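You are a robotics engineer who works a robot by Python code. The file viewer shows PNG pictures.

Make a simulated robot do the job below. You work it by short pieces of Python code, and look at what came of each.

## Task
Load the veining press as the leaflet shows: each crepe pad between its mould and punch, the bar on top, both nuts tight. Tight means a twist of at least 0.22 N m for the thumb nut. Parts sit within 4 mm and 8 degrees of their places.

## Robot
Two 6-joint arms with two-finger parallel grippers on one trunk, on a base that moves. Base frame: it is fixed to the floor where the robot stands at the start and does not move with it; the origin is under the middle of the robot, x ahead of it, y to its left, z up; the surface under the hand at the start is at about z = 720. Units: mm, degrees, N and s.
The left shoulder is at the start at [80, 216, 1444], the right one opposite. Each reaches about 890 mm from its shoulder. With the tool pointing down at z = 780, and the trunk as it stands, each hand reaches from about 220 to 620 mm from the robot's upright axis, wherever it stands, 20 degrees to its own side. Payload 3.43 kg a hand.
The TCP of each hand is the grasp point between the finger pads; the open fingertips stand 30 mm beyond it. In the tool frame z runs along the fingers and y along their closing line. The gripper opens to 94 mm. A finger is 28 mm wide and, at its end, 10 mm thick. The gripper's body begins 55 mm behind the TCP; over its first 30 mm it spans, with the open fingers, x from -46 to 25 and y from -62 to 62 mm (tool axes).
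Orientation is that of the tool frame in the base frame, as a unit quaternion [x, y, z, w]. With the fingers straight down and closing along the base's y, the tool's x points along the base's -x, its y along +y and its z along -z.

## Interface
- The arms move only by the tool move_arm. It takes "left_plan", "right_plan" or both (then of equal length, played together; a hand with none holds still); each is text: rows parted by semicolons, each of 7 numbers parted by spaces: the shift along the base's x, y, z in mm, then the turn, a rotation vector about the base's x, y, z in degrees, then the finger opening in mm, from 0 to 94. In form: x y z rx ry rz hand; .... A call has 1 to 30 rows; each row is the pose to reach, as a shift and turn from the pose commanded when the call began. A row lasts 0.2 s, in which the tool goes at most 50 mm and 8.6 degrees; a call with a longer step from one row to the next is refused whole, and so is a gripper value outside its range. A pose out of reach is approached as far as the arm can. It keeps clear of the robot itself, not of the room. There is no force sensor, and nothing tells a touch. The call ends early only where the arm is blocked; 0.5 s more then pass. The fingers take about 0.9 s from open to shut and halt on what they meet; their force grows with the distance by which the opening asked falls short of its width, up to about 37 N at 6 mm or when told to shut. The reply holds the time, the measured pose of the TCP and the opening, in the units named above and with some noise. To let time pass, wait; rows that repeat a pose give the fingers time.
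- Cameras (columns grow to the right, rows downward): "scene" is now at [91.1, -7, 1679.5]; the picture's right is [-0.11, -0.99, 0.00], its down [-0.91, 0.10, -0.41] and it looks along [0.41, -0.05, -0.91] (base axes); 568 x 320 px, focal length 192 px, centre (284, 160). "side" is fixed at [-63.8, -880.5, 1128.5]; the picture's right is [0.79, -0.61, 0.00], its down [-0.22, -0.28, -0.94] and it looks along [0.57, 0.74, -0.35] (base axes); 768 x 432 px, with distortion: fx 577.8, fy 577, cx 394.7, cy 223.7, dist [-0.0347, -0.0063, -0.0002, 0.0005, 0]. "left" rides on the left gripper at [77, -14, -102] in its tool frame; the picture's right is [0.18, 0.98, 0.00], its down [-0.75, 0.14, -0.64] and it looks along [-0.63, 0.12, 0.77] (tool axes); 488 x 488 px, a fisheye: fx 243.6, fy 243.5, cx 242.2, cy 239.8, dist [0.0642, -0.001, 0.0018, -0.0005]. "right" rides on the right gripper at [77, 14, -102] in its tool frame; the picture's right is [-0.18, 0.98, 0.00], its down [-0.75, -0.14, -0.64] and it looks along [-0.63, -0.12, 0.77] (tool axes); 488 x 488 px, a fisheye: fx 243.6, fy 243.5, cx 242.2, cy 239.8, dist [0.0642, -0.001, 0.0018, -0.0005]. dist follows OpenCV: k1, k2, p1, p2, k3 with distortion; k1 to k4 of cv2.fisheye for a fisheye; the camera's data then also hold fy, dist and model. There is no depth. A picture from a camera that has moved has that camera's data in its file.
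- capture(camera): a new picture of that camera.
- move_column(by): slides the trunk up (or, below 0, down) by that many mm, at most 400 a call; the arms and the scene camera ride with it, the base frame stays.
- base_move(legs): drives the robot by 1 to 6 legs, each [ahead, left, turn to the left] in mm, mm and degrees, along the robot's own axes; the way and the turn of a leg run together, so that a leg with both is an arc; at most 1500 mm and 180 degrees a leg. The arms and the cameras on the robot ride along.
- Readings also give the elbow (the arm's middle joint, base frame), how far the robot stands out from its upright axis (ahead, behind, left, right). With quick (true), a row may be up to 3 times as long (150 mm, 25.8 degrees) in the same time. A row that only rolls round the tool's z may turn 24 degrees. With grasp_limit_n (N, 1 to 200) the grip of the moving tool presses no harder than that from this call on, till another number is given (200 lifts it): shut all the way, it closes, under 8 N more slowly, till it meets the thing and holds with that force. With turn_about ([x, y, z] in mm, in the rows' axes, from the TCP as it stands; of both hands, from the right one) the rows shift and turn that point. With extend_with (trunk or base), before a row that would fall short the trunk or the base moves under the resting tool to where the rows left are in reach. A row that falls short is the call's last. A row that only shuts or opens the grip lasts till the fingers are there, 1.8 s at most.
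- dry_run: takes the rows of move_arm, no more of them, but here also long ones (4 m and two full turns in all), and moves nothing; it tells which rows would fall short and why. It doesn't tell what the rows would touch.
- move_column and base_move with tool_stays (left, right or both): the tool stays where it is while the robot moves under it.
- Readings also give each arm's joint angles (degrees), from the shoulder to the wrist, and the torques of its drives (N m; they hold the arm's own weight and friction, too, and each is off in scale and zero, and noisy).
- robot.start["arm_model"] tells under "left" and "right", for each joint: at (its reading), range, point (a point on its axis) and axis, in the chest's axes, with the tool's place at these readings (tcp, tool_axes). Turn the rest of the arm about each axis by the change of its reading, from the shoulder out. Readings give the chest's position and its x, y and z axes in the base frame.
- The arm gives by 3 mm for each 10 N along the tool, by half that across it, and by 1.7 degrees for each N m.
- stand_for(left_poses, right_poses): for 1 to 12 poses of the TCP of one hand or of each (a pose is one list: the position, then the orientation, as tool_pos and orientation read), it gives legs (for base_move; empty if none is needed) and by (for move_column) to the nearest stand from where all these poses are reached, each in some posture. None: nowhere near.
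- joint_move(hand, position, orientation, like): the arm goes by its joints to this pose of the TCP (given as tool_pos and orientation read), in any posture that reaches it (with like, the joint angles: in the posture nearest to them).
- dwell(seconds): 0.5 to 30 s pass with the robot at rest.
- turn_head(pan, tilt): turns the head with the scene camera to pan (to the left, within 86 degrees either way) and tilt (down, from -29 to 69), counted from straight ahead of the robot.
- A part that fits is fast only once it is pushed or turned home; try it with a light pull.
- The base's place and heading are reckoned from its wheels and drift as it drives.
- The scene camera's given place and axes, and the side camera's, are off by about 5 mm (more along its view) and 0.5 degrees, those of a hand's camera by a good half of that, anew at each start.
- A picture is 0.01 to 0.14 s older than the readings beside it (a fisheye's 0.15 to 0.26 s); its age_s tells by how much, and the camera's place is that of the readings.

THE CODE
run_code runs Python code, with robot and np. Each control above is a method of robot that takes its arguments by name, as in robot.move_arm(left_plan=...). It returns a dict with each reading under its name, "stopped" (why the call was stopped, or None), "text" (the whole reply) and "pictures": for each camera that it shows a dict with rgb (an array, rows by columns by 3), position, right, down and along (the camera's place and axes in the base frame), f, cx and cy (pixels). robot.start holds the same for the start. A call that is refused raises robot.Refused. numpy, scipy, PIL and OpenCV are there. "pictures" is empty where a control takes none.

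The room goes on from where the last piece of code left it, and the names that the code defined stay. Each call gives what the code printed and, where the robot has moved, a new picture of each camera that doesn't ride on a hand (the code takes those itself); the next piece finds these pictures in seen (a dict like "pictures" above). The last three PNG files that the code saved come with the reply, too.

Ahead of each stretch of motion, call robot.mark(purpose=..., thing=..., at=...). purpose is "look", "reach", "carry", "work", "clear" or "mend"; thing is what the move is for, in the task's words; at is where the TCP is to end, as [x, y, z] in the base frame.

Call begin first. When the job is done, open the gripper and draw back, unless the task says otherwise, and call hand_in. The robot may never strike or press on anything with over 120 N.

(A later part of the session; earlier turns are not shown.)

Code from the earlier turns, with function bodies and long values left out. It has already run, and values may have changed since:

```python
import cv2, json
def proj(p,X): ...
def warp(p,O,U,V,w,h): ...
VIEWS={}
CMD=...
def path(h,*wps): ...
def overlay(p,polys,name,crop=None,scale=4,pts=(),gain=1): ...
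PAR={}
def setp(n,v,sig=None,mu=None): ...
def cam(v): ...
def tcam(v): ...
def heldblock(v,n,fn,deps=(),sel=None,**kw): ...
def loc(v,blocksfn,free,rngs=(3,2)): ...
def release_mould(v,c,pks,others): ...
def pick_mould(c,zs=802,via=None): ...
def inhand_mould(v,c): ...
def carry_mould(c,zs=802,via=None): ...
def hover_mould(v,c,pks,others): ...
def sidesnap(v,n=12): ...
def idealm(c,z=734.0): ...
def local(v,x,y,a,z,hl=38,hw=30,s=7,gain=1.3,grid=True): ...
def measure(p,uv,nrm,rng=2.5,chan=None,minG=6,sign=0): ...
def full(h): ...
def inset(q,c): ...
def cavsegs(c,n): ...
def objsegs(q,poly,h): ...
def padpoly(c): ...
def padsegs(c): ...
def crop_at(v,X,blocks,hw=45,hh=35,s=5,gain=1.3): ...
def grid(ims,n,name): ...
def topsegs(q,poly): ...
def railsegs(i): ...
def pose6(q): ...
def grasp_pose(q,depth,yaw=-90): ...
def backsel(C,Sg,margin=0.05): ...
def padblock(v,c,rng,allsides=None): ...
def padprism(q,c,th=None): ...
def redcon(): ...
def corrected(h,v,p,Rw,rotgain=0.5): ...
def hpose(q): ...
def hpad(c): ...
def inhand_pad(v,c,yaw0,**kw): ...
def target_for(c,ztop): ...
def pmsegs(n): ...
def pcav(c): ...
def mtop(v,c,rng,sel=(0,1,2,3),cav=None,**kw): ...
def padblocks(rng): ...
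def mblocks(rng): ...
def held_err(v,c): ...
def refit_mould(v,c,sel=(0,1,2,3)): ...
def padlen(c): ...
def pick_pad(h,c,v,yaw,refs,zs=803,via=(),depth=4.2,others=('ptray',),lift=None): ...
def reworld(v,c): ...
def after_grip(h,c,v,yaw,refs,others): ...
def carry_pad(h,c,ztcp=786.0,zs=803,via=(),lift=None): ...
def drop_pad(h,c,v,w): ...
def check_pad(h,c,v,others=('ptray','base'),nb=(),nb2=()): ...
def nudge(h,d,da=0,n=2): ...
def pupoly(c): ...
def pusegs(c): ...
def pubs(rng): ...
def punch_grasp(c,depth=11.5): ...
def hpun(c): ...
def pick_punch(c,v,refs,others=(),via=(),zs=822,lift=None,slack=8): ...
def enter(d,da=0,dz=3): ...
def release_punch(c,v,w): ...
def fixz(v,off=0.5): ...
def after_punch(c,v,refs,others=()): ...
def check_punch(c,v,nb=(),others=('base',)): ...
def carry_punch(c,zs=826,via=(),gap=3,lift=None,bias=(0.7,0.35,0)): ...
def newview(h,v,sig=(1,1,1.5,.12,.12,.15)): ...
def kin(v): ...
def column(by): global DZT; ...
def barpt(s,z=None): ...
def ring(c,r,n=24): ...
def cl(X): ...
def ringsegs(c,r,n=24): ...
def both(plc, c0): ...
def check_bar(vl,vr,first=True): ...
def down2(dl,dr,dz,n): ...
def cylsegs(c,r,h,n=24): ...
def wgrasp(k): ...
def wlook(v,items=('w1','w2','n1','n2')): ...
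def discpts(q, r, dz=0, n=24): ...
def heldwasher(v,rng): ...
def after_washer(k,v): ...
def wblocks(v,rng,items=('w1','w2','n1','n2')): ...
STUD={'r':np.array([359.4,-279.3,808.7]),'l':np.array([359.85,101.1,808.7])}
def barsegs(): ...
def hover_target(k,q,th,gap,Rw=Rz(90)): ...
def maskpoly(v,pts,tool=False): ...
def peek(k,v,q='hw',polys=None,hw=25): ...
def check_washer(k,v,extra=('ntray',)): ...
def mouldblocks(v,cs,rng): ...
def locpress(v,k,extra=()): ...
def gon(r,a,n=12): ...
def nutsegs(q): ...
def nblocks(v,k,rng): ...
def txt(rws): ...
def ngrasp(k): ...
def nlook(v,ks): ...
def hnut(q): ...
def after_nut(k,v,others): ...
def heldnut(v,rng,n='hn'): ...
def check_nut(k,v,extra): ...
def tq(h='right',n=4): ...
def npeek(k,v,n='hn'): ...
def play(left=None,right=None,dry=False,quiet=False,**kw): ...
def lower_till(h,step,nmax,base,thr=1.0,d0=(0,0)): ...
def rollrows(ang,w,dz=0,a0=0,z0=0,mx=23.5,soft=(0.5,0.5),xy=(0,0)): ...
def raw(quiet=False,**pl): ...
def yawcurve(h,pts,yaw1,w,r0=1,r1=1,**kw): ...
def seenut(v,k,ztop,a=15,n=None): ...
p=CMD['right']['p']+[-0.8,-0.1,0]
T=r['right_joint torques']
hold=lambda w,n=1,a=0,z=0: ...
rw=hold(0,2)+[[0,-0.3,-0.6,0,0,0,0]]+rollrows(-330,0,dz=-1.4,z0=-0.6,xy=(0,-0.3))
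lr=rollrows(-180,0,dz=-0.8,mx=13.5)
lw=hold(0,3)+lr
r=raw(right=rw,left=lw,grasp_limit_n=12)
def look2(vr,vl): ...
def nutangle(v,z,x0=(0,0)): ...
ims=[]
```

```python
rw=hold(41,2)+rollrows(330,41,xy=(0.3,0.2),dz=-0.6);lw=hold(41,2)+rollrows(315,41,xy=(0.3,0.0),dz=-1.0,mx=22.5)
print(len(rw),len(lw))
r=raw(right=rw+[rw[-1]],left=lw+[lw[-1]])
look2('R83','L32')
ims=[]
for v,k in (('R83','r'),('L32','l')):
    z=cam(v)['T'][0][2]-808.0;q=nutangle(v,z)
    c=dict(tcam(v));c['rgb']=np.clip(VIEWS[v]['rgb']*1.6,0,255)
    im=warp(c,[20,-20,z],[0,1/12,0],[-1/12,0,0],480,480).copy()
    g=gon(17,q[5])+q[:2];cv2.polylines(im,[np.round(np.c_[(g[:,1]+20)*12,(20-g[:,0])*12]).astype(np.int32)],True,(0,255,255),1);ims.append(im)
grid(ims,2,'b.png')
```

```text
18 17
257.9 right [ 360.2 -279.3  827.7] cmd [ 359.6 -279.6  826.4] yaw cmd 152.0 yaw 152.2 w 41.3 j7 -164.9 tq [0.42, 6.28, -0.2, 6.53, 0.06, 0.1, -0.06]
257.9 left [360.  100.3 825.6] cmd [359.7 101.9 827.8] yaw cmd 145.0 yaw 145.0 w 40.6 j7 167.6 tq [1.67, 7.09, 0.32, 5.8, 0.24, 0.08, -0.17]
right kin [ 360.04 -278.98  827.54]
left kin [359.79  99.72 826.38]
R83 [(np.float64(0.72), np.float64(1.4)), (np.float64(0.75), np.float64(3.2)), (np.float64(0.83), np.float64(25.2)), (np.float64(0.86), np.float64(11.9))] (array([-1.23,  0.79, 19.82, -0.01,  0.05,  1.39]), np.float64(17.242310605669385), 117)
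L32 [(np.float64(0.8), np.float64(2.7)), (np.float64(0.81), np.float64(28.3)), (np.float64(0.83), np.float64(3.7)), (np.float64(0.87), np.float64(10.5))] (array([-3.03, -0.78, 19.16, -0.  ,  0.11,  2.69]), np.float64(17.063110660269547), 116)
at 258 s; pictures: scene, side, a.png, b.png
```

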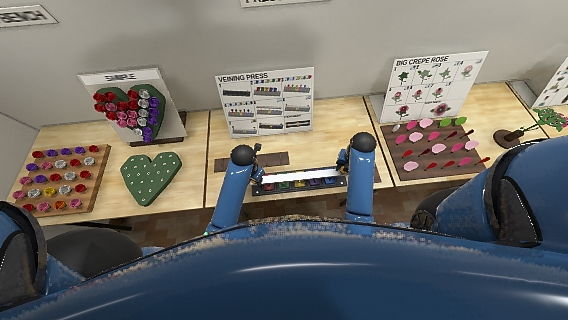

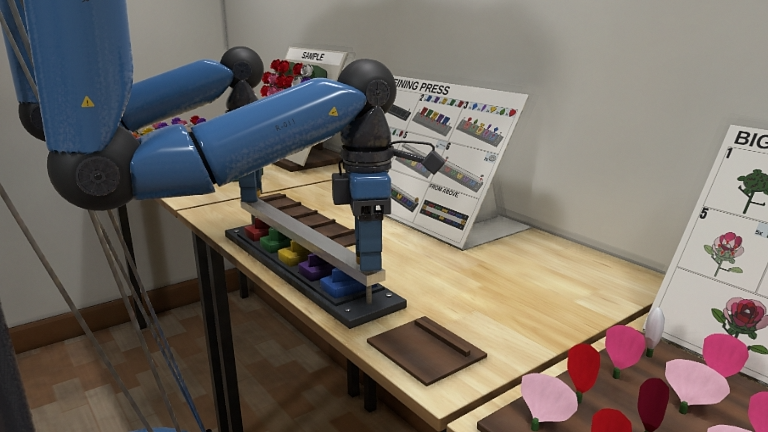

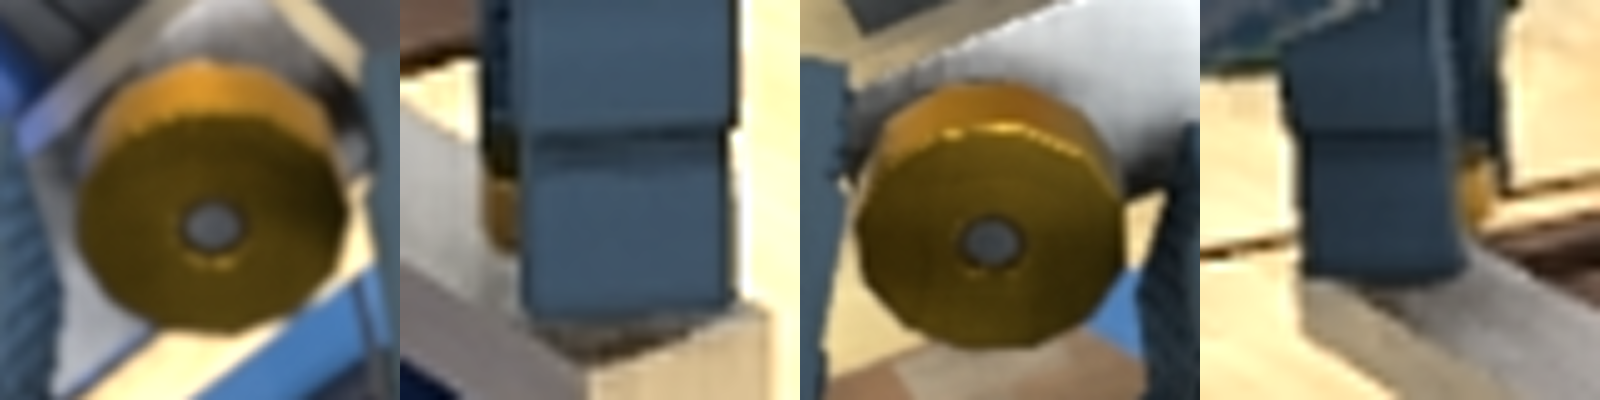

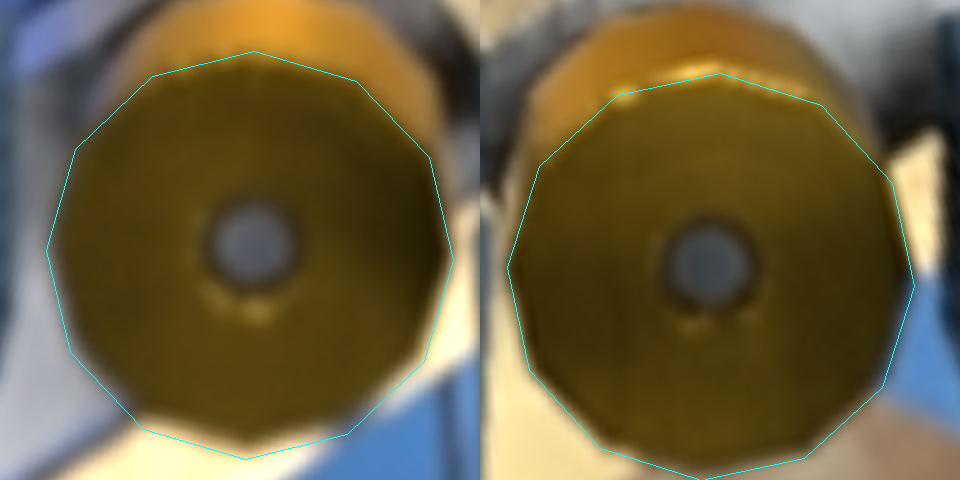

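```python
xr=(-0.4,-0.2);xl=(-0.2,0.8)
rw=[[*xr,0,0,0,0,0]]*4;lw=[[*xl,0.5,0,0,0,0]]*4
r=raw(right=rw,left=lw)
look2('R84','L33')
for v in ('R84','L33'): nutangle(v,cam(v)['T'][0][2]-809)
r=raw(right=rollrows(-180,0,dz=-0.9),left=rollrows(-180,0,dz=-0.9))
look2('R85','L34')
```

```text
259.8 right [ 358.9 -278.2  827.3] cmd [ 359.2 -279.8  826.4] yaw cmd 152.0 yaw 152.2 w 33.2 j7 -165.0 tq [0.08, 5.6, -0.15, 6.59, 0.09, 0.07, -0.04]
259.8 left [359.1  98.8 827.1] cmd [359.5 102.7 828.3] yaw cmd 145.0 yaw 144.8 w 33.7 j7 167.4 tq [1.32, 6.49, 0.43, 6.07, 0.24, 0.07, -0.16]
right kin [ 359.5  -278.7   826.99]
left kin [359.68  99.87 827.31]
R84 [(np.float64(0.57), np.float64(8.2)), (np.float64(0.57), np.float64(7.8)), (np.float64(0.6), np.float64(6.1)), (np.float64(0.85), np.float64(22.9))] (array([-0.63, -0.1 , 18.38, -0.01,  0.  ,  8.24]), np.float64(16.9749828783632), 79)
L33 [(np.float64(0.35), np.float64(1.0)), (np.float64(0.35), np.float64(1.2)), (np.float64(0.35), np.float64(0.5)), (np.float64(0.46), np.float64(2.4))] (array([-2.5 ,  0.01, 19.01, -0.01,  0.01,  1.  ]), np.float64(16.671789768281577), 78)
262.0 right [ 359.6 -279.9  825.1] cmd [ 359.2 -279.8  825.5] yaw cmd -28.0 yaw -28.1 w 33.1 j7 15.3 tq [0.42, 4.48, -0.23, 6.0, 0.08, -0.74, -0.01]
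262.0 left [358.9 101.4 826.5] cmd [359.5 102.7 827.4] yaw cmd -35.0 yaw -35.0 w 33.7 j7 -12.8 tq [1.39, 7.65, 0.41, 5.83, -0.02, 0.45, -0.18]
right kin [ 359.74 -279.91  825.76]
left kin [358.78 101.33 826.57]
at 262 s; pictures: scene, side, a.png
```

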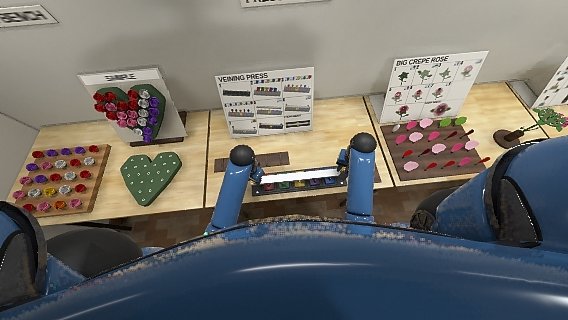

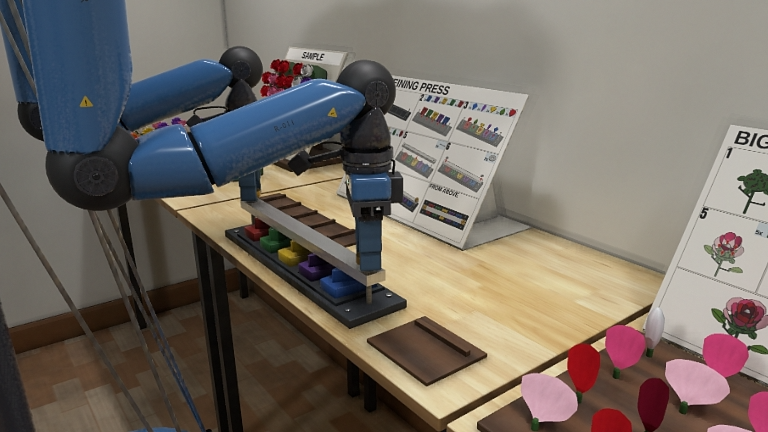

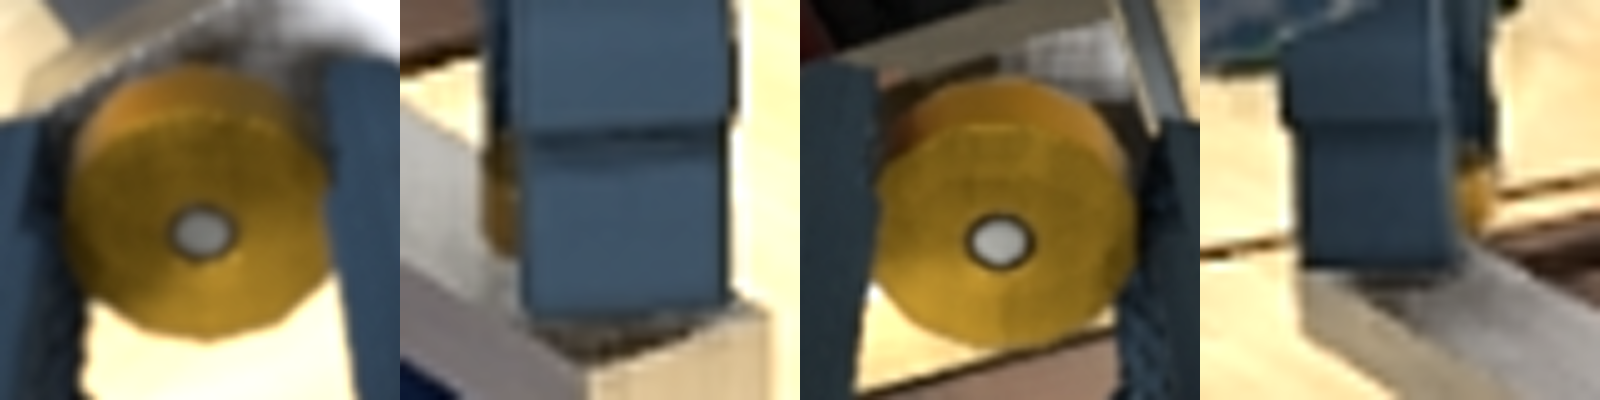

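```python
Z7={'right':-0.04,'left':-0.16};S7={'right':1,'left':-1}
def twist(r): return {h:round(S7[h]*(r[h+'_joint torques'][6]-Z7[h]),2) for h in CMD}
for i in range(2):
    r=raw(right=rollrows(-75,0,dz=-0.35),left=rollrows(-75,0,dz=-0.35));tw=twist(r);print(tw)
    if max(abs(x) for x in tw.values())>0.08: break
look2('R86','L35')
```

```text
263.4 right [ 359.2 -278.4  825.2] cmd [ 359.2 -279.8  825.2] yaw cmd -103.0 yaw -103.2 w 32.7 j7 90.4 tq [0.21, 4.74, -0.28, 6.64, 0.07, -0.09, -0.13]
263.4 left [359.5 101.  826.3] cmd [359.5 102.7 827. ] yaw cmd -110.0 yaw -110.4 w 33.7 j7 -88.0 tq [1.3, 6.5, 0.32, 5.2, 0.23, 0.16, -0.15]
{'left': -0.01, 'right': -0.09}
right kin [ 359.67 -278.68  825.97]
left kin [359.47 101.99 826.23]
at 263 s; pictures: scene, side, a.png
```

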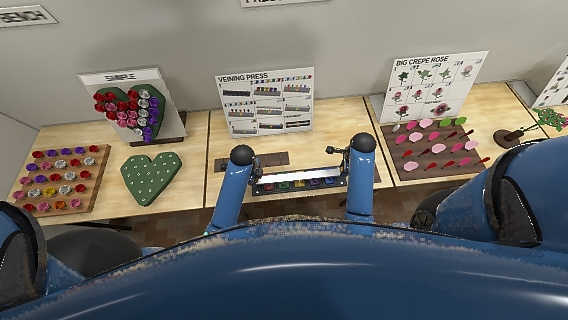

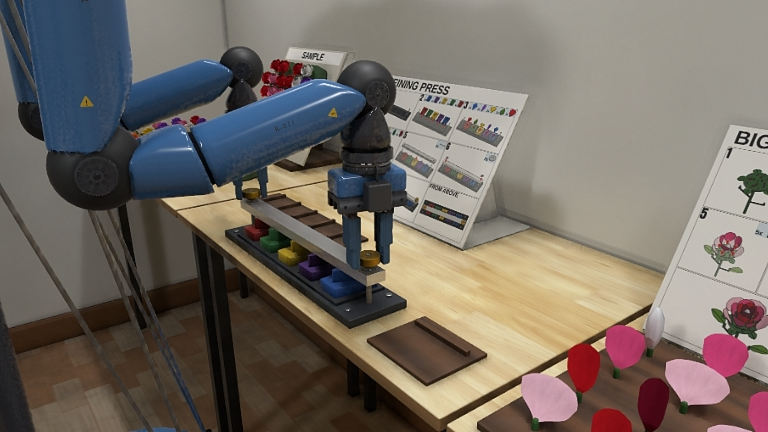

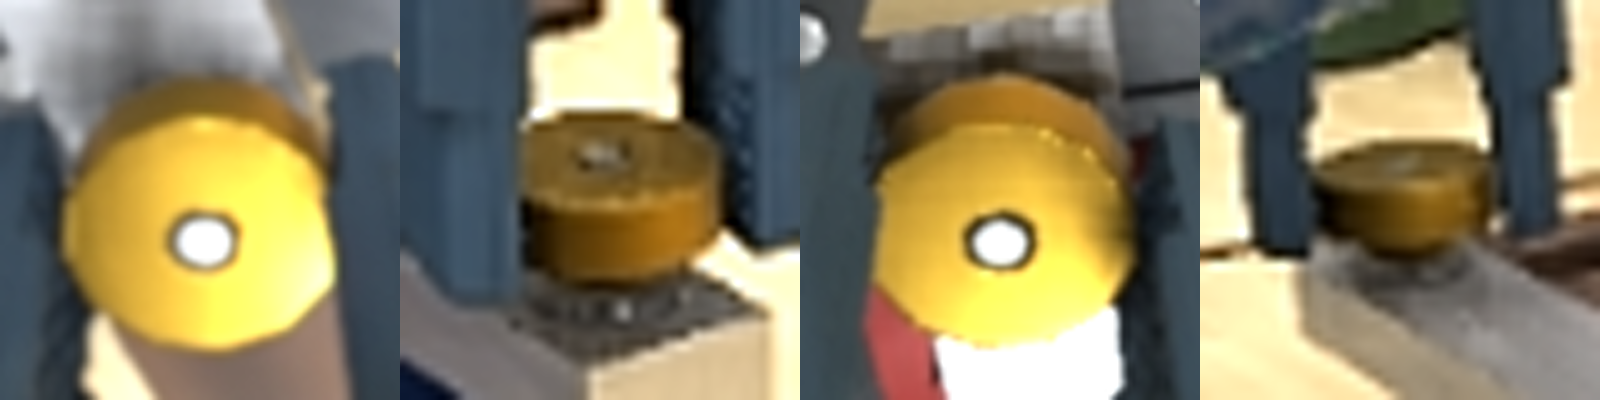

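```python
r=raw(right=rollrows(-75,0,dz=-0.3),left=rollrows(-75,0,dz=-0.3));tw=twist(r);print(tw)
look2('R87','L36')
```

```text
264.9 right [ 359.7 -277.8  825.6] cmd [ 359.2 -279.8  824.9] yaw cmd -178.0 yaw -177.9 w 32.6 j7 165.1 tq [0.68, 3.85, -0.23, 6.44, 0.12, -0.43, 0.01]
264.9 left [360.4 100.1 825.9] cmd [359.5 102.7 826.8] yaw cmd -185.0 yaw 174.7 w 33.7 j7 -162.8 tq [1.27, 5.9, 0.4, 5.46, 0.17, 0.48, -0.18]
{'left': 0.02, 'right': 0.05}
right kin [ 360.23 -278.8   825.65]
left kin [360.26 100.37 826.3 ]
at 265 s; pictures: scene, side, a.png
```

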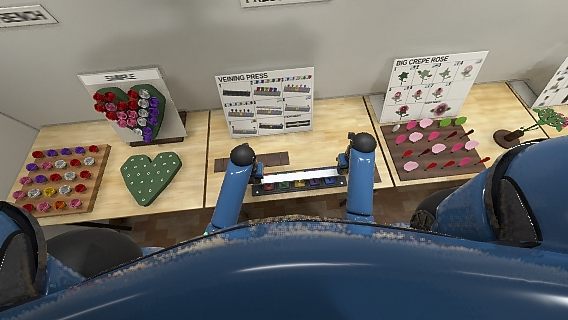

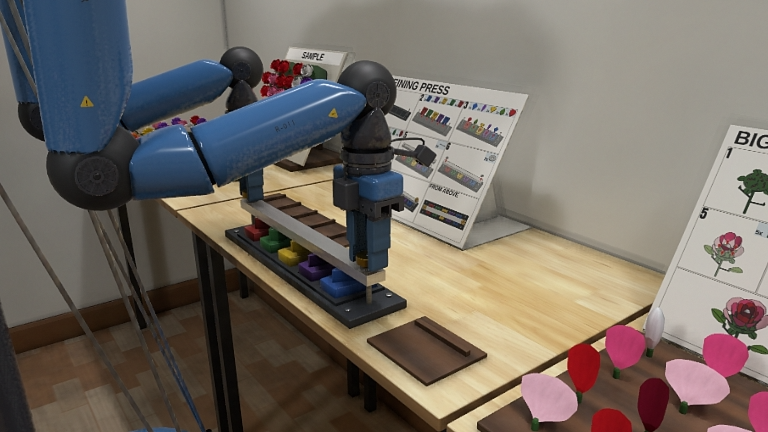

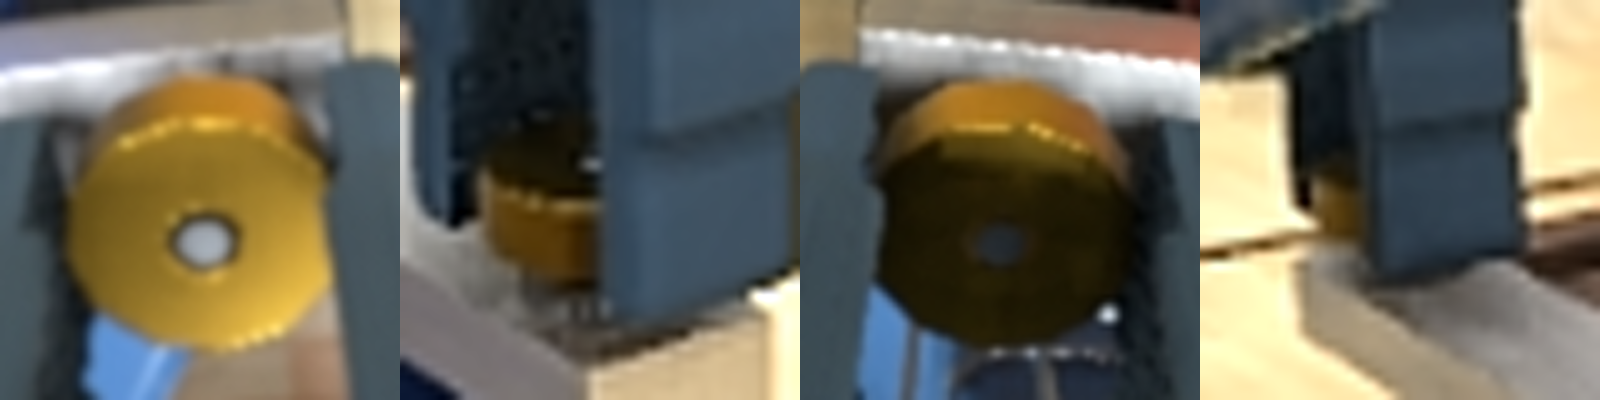

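```python
rw=hold(41,2)+rollrows(330,41,dz=0.6);lw=hold(41,2)+rollrows(330,41,dz=0.2,xy=(0.2,0.2))
rw+=[rw[-1][:6]+[0]]*4;lw+=[lw[-1][:6]+[0]]*4
r=raw(right=rw,left=lw)
look2('R88','L37')
for v in ('R88','L37'): nutangle(v,cam(v)['T'][0][2]-807.9)
for ang in (110,110,110):
    r=raw(right=rollrows(-ang,0,dz=-1.25*ang/360),left=rollrows(-ang,0,dz=-1.25*ang/360));tw=twist(r);print(tw)
    if max(x for x in tw.values())>0.09 or min(tw.values())<-0.15: break
look2('R89','L38')
```

```text
271.2 right [ 359.5 -279.   826.6] cmd [ 359.2 -279.8  825.5] yaw cmd 152.0 yaw 152.1 w 33.5 j7 -164.9 tq [0.57, 6.22, -0.17, 7.4, -0.18, -0.07, -0.05]
271.2 left [359.6 100.7 826.1] cmd [359.7 102.9 827. ] yaw cmd 145.0 yaw 145.0 w 32.6 j7 167.3 tq [2.48, 7.25, 0.38, 6.4, -0.64, 0.56, -0.19]
right kin [ 359.63 -279.14  826.89]
left kin [359.45 100.75 825.53]
R88 [(np.float64(0.54), np.float64(1.1)), (np.float64(0.54), np.float64(2.5)), (np.float64(0.55), np.float64(2.1)), (np.float64(0.6), np.float64(3.8))] (array([-0.47, -0.08, 19.21,  0.  , -0.  , 31.15]), np.float64(16.992747268219137), 76)
L37 [(np.float64(0.33), np.float64(0.5)), (np.float64(0.33), np.float64(0.2)), (np.float64(0.33), np.float64(0.1)), (np.float64(0.74), np.float64(9.6))] (array([-1.94,  0.25, 18.42,  0.01,  0.01,  0.48]), np.float64(16.75283016031626), 74)
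272.9 right [ 360.5 -278.3  827.1] cmd [ 359.2 -279.8  825.1] yaw cmd 42.0 yaw 41.9 w 33.5 j7 -54.6 tq [0.73, 3.81, -0.29, 6.41, 0.02, -0.37, 0.03]
272.9 left [359.9 100.8 825.8] cmd [359.7 102.9 826.6] yaw cmd 35.0 yaw 34.8 w 32.3 j7 57.1 tq [1.4, 7.06, 0.51, 5.9, 0.19, 0.27, -0.15]
{'left': -0.01, 'right': 0.07}
274.6 right [ 360.3 -280.6  826.2] cmd [ 359.2 -279.8  824.7] yaw cmd -68.0 yaw -68.6 w 33.5 j7 55.7 tq [-0.49, 4.47, -0.25, 7.13, 0.42, -0.47, 0.02]
274.6 left [360.  100.7 824.7] cmd [359.7 102.9 826.2] yaw cmd -75.0 yaw -75.3 w 32.3 j7 -53.1 tq [2.37, 6.34, 0.35, 6.22, -0.29, 0.32, -0.18]
{'left': 0.02, 'right': 0.06}
276.2 right [ 358.3 -280.1  825.7] cmd [ 359.2 -279.8  824.3] yaw cmd -178.0 yaw -178.2 w 33.5 j7 165.4 tq [-0.43, 5.58, -0.25, 6.43, 0.58, 0.05, -0.13]
276.2 left [359.9 100.9 824.3] cmd [359.7 102.9 825.8] yaw cmd -185.0 yaw 175.0 w 31.5 j7 -162.8 tq [1.75, 6.34, 0.37, 6.2, -0.4, -0.04, -0.14]
{'left': -0.02, 'right': -0.09}
right kin [ 358.51 -279.53  825.23]
left kin [359.17 101.16 824.08]
at 276 s; pictures: scene, side, a.png
```

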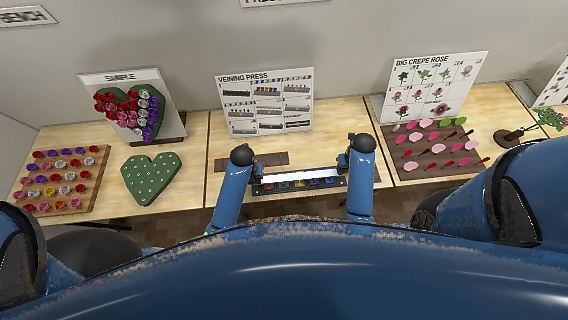

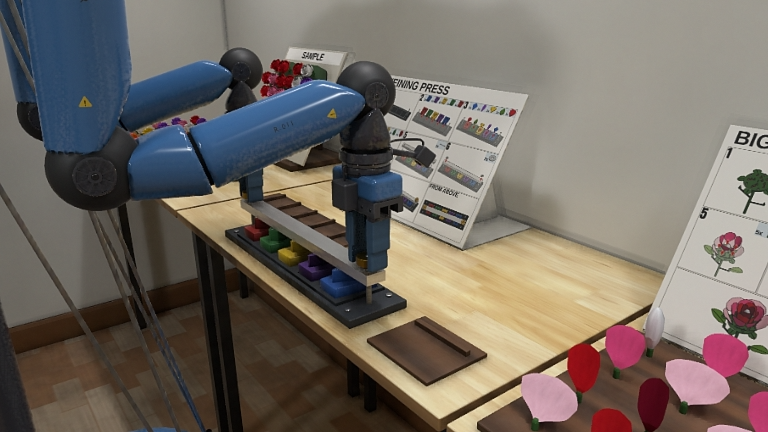

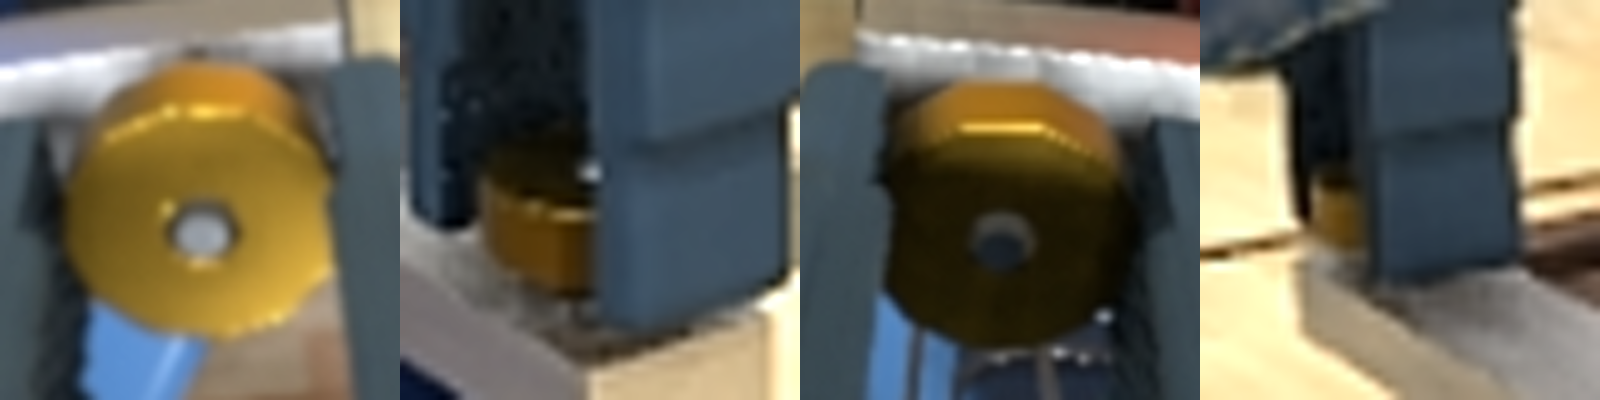

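```python
for v in ('R89','L38'): nutangle(v,cam(v)['T'][0][2]-806.5)
rw=hold(41,2)+rollrows(330,41,dz=0.0,xy=(0.2,0.1));lw=hold(41,2)+rollrows(330,41,dz=0.6,xy=(0.0,-0.2))
rw+=[rw[-1][:6]+[0]]*4;lw+=[lw[-1][:6]+[0]]*4
r=raw(right=rw,left=lw)
look2('R90','L39')
for v in ('R90','L39'): nutangle(v,cam(v)['T'][0][2]-806.5)
for ang in (60,):
    r=raw(right=rollrows(-ang,0,dz=-1.25*ang/360),left=rollrows(-ang,0,dz=-1.25*ang/360));tw=twist(r);print(tw)
look2('R91','L40')
```

```text
R89 [(np.float64(0.41), np.float64(1.6)), (np.float64(0.48), np.float64(29.7)), (np.float64(0.58), np.float64(0.7)), (np.float64(0.7), np.float64(21.7))] (array([ 0.06, -0.43, 19.05,  0.03, -0.01,  1.63]), np.float64(17.27908902302641), 77)
L38 [(np.float64(0.55), np.float64(3.7)), (np.float64(0.56), np.float64(4.6)), (np.float64(0.57), np.float64(4.9)), (np.float64(0.57), np.float64(5.7))] (array([-2.4 ,  0.29, 18.43, -0.04, -0.  , 33.7 ]), np.float64(17.08637850069016), 73)
282.4 right [ 359.6 -278.7  824. ] cmd [ 359.4 -279.7  824.3] yaw cmd 152.0 yaw 152.1 w 32.2 j7 -164.7 tq [-0.66, 6.05, -0.27, 7.25, 0.68, -0.08, -0.05]
282.4 left [361.3 101.1 825.4] cmd [359.7 102.7 826.4] yaw cmd 145.0 yaw 144.6 w 32.9 j7 166.9 tq [2.01, 7.71, 0.31, 6.27, -0.37, 0.45, -0.13]
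right kin [ 359.94 -279.11  823.93]
left kin [361.58 100.59 825.69]
R90 [(np.float64(0.52), np.float64(0.3)), (np.float64(0.55), np.float64(1.6)), (np.float64(0.56), np.float64(1.1)), (np.float64(0.83), np.float64(12.7))] (array([-1.53, -0.16, 18.02, -0.01, -0.02, 30.32]), np.float64(17.024122155947502), 74)
L39 [(np.float64(0.36), np.float64(5.5)), (np.float64(0.74), np.float64(11.8)), (np.float64(0.78), np.float64(0.6)), (np.float64(0.98), np.float64(22.9))] (array([-2.94,  0.2 , 19.83,  0.01,  0.01,  5.5 ]), np.float64(17.289468250802063), 57)
283.6 right [ 359.3 -278.9  823.8] cmd [ 359.4 -279.7  824.1] yaw cmd 92.0 yaw 91.9 w 32.2 j7 -104.7 tq [-0.03, 5.21, -0.33, 6.67, 0.4, -0.65, 0.0]
283.6 left [359.9  98.7 825.8] cmd [359.7 102.7 826.2] yaw cmd 85.0 yaw 85.1 w 32.7 j7 107.4 tq [2.87, 7.75, 0.65, 5.85, -0.87, 0.54, -0.19]
{'left': 0.03, 'right': 0.04}
right kin [ 359.08 -279.19  823.53]
left kin [359.55  99.84 825.46]
at 284 s; pictures: scene, side, a.png
```

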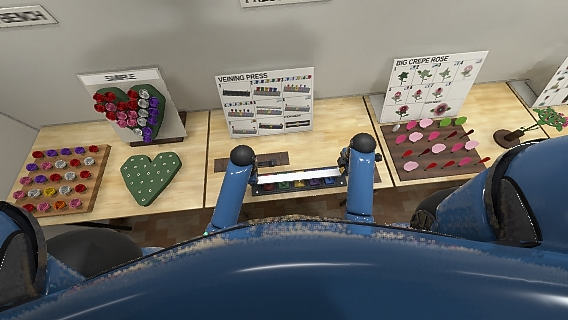

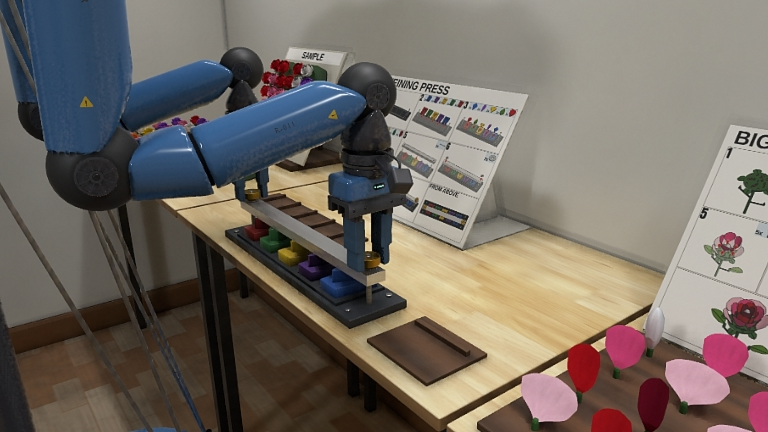

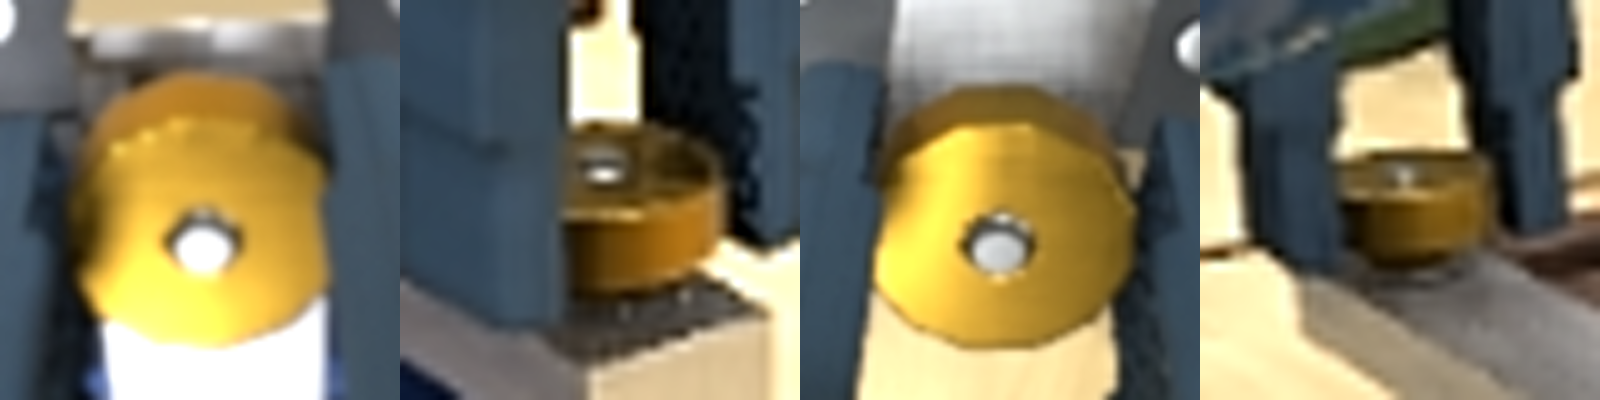

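```python
for ang in (68,68,67,67):
    r=raw(right=rollrows(-ang,0,dz=-1.25*ang/360),left=rollrows(-ang,0,dz=-1.25*ang/360));tw=twist(r);print(tw)
    if max(x for x in tw.values())>0.11 or min(tw.values())<-0.15: break
look2('R92','L41')
```

```text
284.9 right [ 359.1 -278.7  823.6] cmd [ 359.4 -279.7  823.9] yaw cmd 24.0 yaw 23.7 w 32.2 j7 -36.6 tq [-0.43, 6.34, -0.3, 7.13, 0.58, -0.08, -0.1]
284.9 left [359.5 101.6 824.9] cmd [359.7 102.7 826. ] yaw cmd 17.0 yaw 16.9 w 31.2 j7 39.0 tq [2.51, 7.0, 0.43, 5.6, -0.13, -0.06, -0.21]
{'left': 0.05, 'right': -0.06}
286.1 right [ 358.3 -279.   822.7] cmd [ 359.4 -279.7  823.7] yaw cmd -44.0 yaw -44.0 w 32.2 j7 31.4 tq [-0.55, 6.95, -0.2, 8.14, 0.65, 0.05, 0.02]
286.1 left [358.5  99.9 824.9] cmd [359.7 102.7 825.7] yaw cmd -51.0 yaw -51.3 w 31.2 j7 -29.0 tq [2.3, 7.95, 0.43, 7.0, -0.12, 0.14, -0.2]
{'left': 0.04, 'right': 0.06}
287.2 right [ 358.5 -278.9  822.5] cmd [ 359.4 -279.7  823.4] yaw cmd -111.0 yaw -110.9 w 32.1 j7 98.3 tq [-0.67, 5.55, -0.3, 7.03, 0.64, -0.54, 0.0]
287.2 left [359.  100.4 823.6] cmd [359.7 102.7 825.5] yaw cmd -118.0 yaw -118.2 w 31.2 j7 -95.9 tq [1.76, 7.54, 0.26, 6.18, -0.35, 0.09, -0.19]
{'left': 0.03, 'right': 0.04}
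289.1 right [ 359.7 -279.6  824.4] cmd [ 359.4 -279.7  823.2] yaw cmd -178.0 yaw -177.6 w 32.2 j7 164.8 tq [0.04, 8.36, -0.27, 9.53, -0.2, -0.08, 0.03]
289.1 left [359.7  99.5 823. ] cmd [359.7 102.7 825.3] yaw cmd -185.0 yaw 175.0 w 31.4 j7 -162.7 tq [1.26, 8.81, 0.25, 6.2, 0.0, 0.86, -0.26]
{'left': 0.1, 'right': 0.07}
right kin [ 360.07 -279.51  824.41]
left kin [359.09 100.49 823.93]
at 289 s; pictures: scene, side, a.png
```

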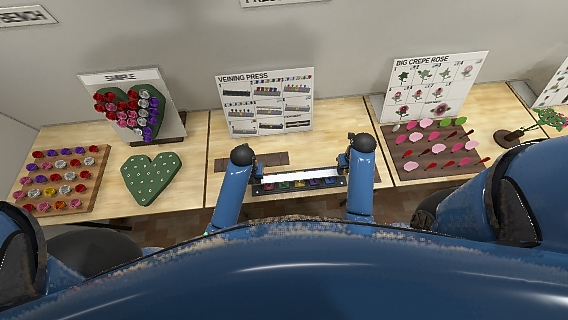

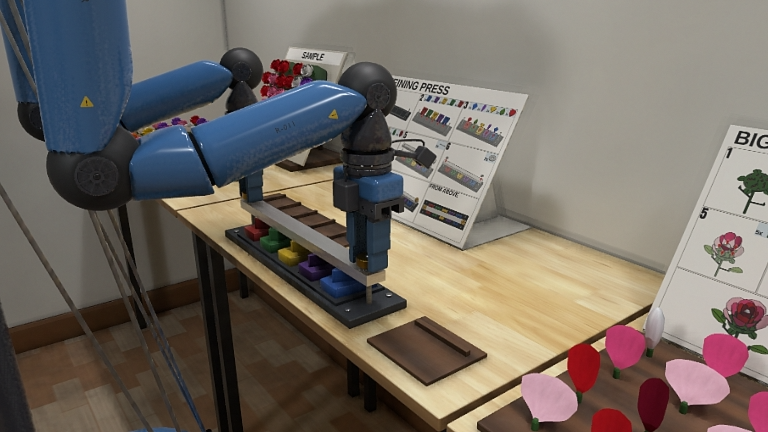

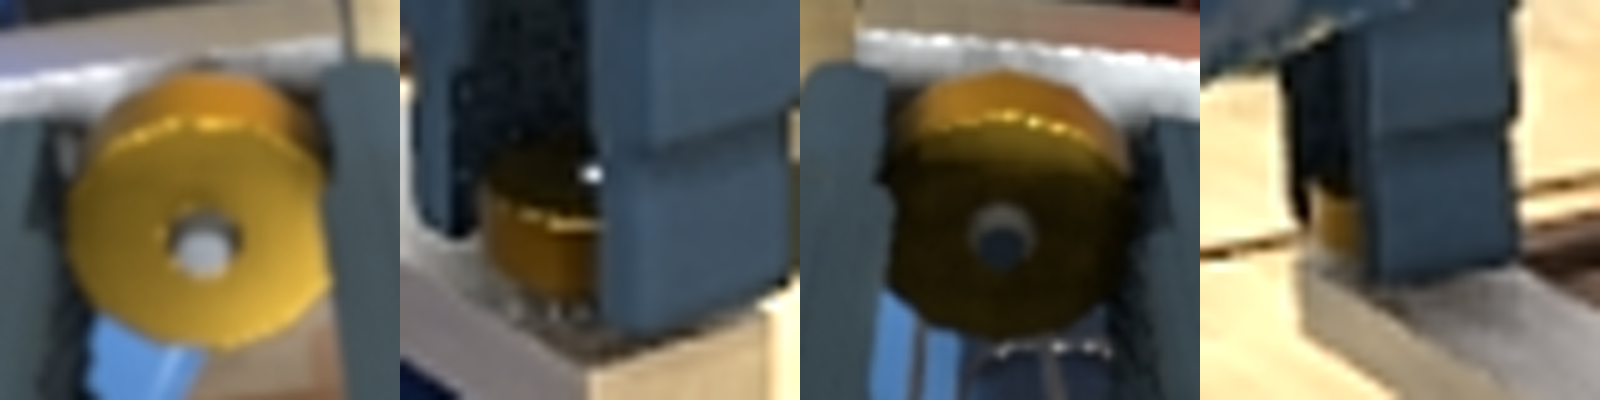

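```python
newview('right','R93',(.8,.8,1,.08,.08,.1));fixz('R93');newview('left','L42',(.8,.8,1,.08,.08,.1));fixz('L42')
ims=[]
for v in ('R91','L40','R93','L42'):
    z=cam(v)['T'][0][2]-806.0;q=nutangle(v,z)
    c=dict(tcam(v));c['rgb']=np.clip(VIEWS[v]['rgb']*1.6,0,255)
    im=warp(c,[22,-22,z],[0,1/10,0],[-1/10,0,0],440,440).copy();ims.append(im.copy())
    g=gon(17,q[5])+q[:2];cv2.polylines(im,[np.round(np.c_[(g[:,1]+22)*10,(22-g[:,0])*10]).astype(np.int32)],True,(0,255,255),1);ims.append(im)
grid(ims[0::2]+ims[1::2],4,'b.png')
```

```text
R91 [(np.float64(0.68), np.float64(0.7)), (np.float64(0.73), np.float64(0.3)), (np.float64(0.73), np.float64(0.2)), (np.float64(0.9), np.float64(20.7))] (array([-1.17,  0.27, 18.15, -0.02, -0.03,  0.74]), np.float64(16.915985800712345), 78)
L40 [(np.float64(0.64), np.float64(1.7)), (np.float64(0.64), np.float64(29.9)), (np.float64(0.64), np.float64(0.7)), (np.float64(0.76), np.float64(24.9))] (array([-2.82,  0.77, 20.11, -0.04, -0.02,  1.69]), np.float64(17.123961780904256), 77)
R93 [(np.float64(0.43), np.float64(3.8)), (np.float64(0.48), np.float64(29.8)), (np.float64(0.53), np.float64(27.4)), (np.float64(0.79), np.float64(18.7))] (array([-1.2 , -0.49, 18.67,  0.03, -0.  ,  3.83]), np.float64(17.31782838644847), 74)
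L42 [(np.float64(0.59), np.float64(20.8)), (np.float64(0.62), np.float64(24.1)), (np.float64(0.64), np.float64(20.1)), (np.float64(0.7), np.float64(13.2))] (array([-1.15,  0.22, 18.69, -0.02,  0.01, 20.77]), np.float64(16.91264295026372), 74)
at 289 s; pictures: b.png
```

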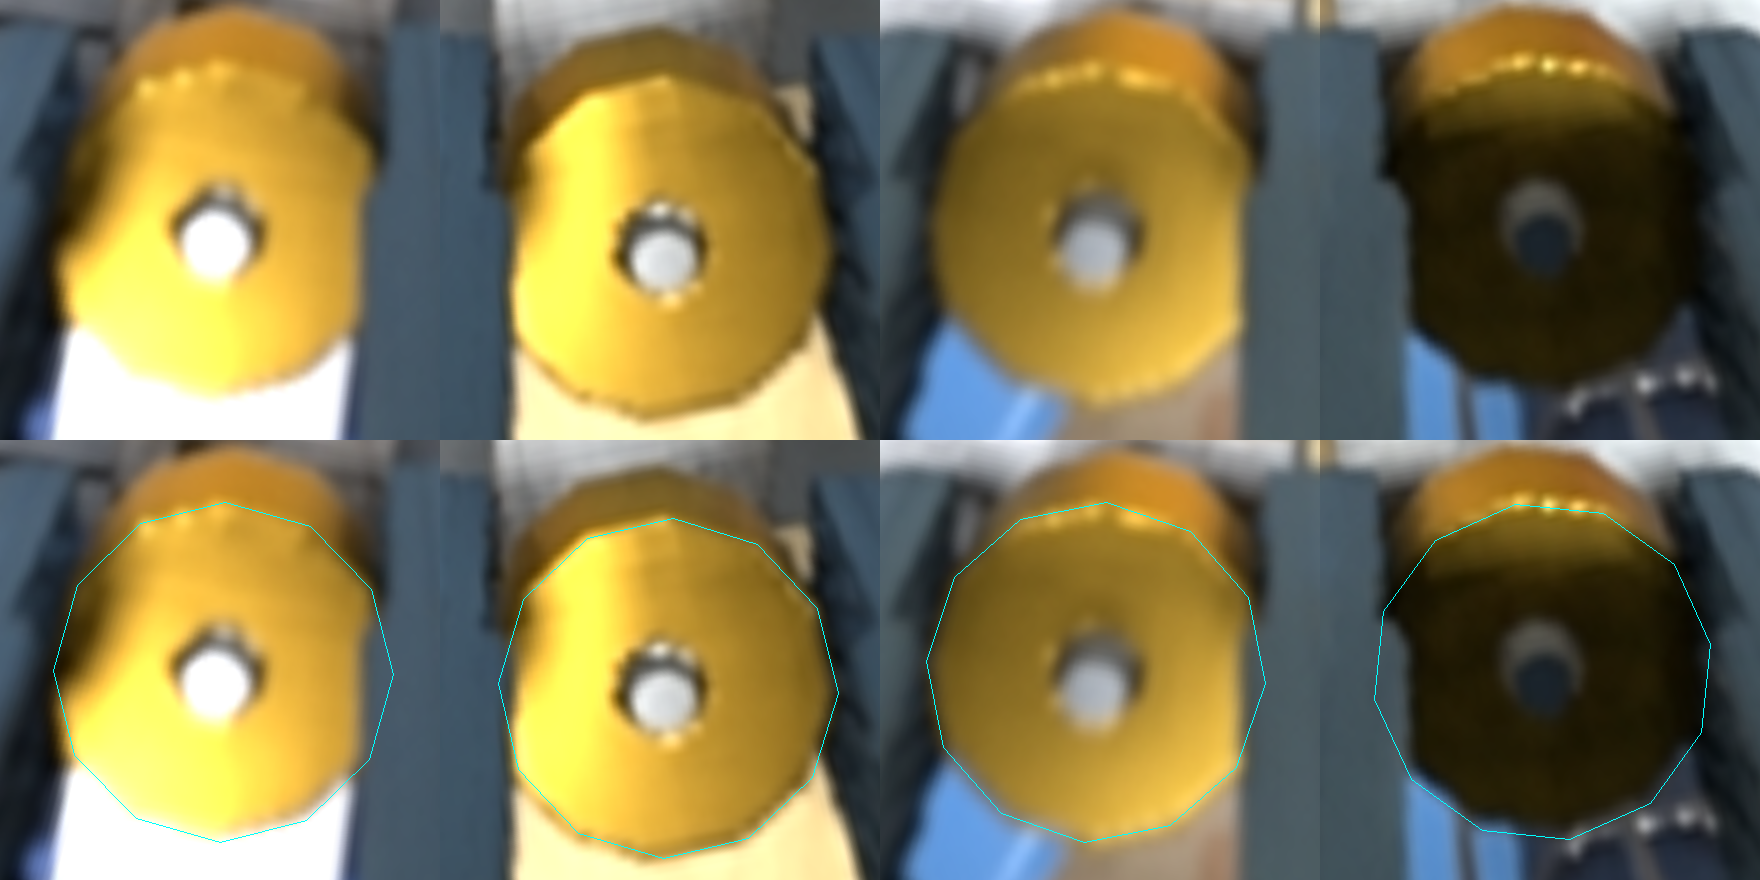

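```python
rw=hold(41,2)+rollrows(253,41,dz=0.3,xy=(0.0,0.2));lw=hold(41,2)+rollrows(264,41,dz=0.0,xy=(0.0,0.2))
n=max(len(rw),len(lw));rw+=[rw[-1]]*(n-len(rw));lw+=[lw[-1]]*(n-len(lw))
rw+=[rw[-1][:6]+[0]]*4;lw+=[lw[-1][:6]+[0]]*4
r=raw(right=rw,left=lw,grasp_limit_n=24);print(twist(r))
def angles(vs,name='b.png'):
    ims=[]
    for v in vs:
        z=cam(v)['T'][0][2]-806.0;q=nutangle(v,z)
        c=dict(tcam(v));c['rgb']=np.clip(VIEWS[v]['rgb']*1.4,0,255)
        im=warp(c,[22,-22,z],[0,1/10,0],[-1/10,0,0],440,440).copy();ims.append(im.copy())
        g=gon(17,q[5])+q[:2];cv2.polylines(im,[np.round(np.c_[(g[:,1]+22)*10,(22-g[:,0])*10]).astype(np.int32)],True,(0,255,255),1);ims.append(im)
    grid(ims[0::2]+ims[1::2],len(vs),name)
look2('R94','L43')
r=raw(right=rollrows(-12,0,mx=6,soft=(1,1)),left=rollrows(-12,0,mx=6,soft=(1,1)));print(twist(r))
look2('R95','L44');angles(['R94','R95','L43','L44'])
```

```text
294.8 right [ 360.2 -277.6  825.3] cmd [ 359.4 -279.5  823.5] yaw cmd 75.0 yaw 74.9 w 33.4 j7 -87.5 tq [0.33, 6.23, -0.21, 6.26, 0.11, 0.22, -0.09]
294.8 left [359.9 101.8 822.6] cmd [359.7 102.9 825.3] yaw cmd 79.0 yaw 79.3 w 32.2 j7 101.3 tq [1.19, 6.26, 0.39, 6.33, 0.3, 0.47, -0.21]
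{'left': 0.05, 'right': -0.05}
right kin [ 359.68 -277.69  825.49]
left kin [359.42 101.8  823.31]
296.2 right [ 360.4 -277.8  825.2] cmd [ 359.4 -279.5  823.5] yaw cmd 63.0 yaw 63.1 w 33.4 j7 -75.9 tq [1.23, 5.47, -0.28, 6.92, -0.38, 0.17, -0.01]
296.2 left [360.2 102.  822.6] cmd [359.7 102.9 825.3] yaw cmd 67.0 yaw 67.7 w 32.3 j7 89.8 tq [-0.04, 8.07, 0.23, 8.18, 0.76, 0.25, -0.34]
{'left': 0.18, 'right': 0.03}
right kin [ 359.92 -278.38  825.53]
left kin [359.6  101.83 823.08]
R94 [(np.float64(0.85), np.float64(15.9)), (np.float64(0.86), np.float64(15.3)), (np.float64(0.87), np.float64(15.7)), (np.float64(0.89), np.float64(29.3))] (array([ 1.11,  0.12, 19.59,  0.01, -0.05, 15.93]), np.float64(16.744281583869718), 85)
R95 [(np.float64(0.62), np.float64(19.5)), (np.float64(0.68), np.float64(18.2)), (np.float64(0.7), np.float64(17.9)), (np.float64(0.77), np.float64(29.6))] (array([ 1.32,  0.02, 19.62, -0.  ,  0.  , 19.49]), np.float64(17.122190992808296), 76)
L43 [(np.float64(0.44), np.float64(15.5)), (np.float64(0.45), np.float64(14.9)), (np.float64(0.46), np.float64(15.2)), (np.float64(0.8), np.float64(7.6))] (array([ 0.07, -0.11, 18.2 , -0.  , -0.  , 15.47]), np.float64(16.273835364633875), 74)
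L44 [(np.float64(0.39), np.float64(14.8)), (np.float64(0.39), np.float64(14.5)), (np.float64(0.4), np.float64(14.2)), (np.float64(0.73), np.float64(5.5))] (array([ 0.38,  0.07, 18.01, -0.02, -0.  , 14.84]), np.float64(16.3069659295743), 81)
at 296 s; pictures: scene, side, a.png, b.png
```

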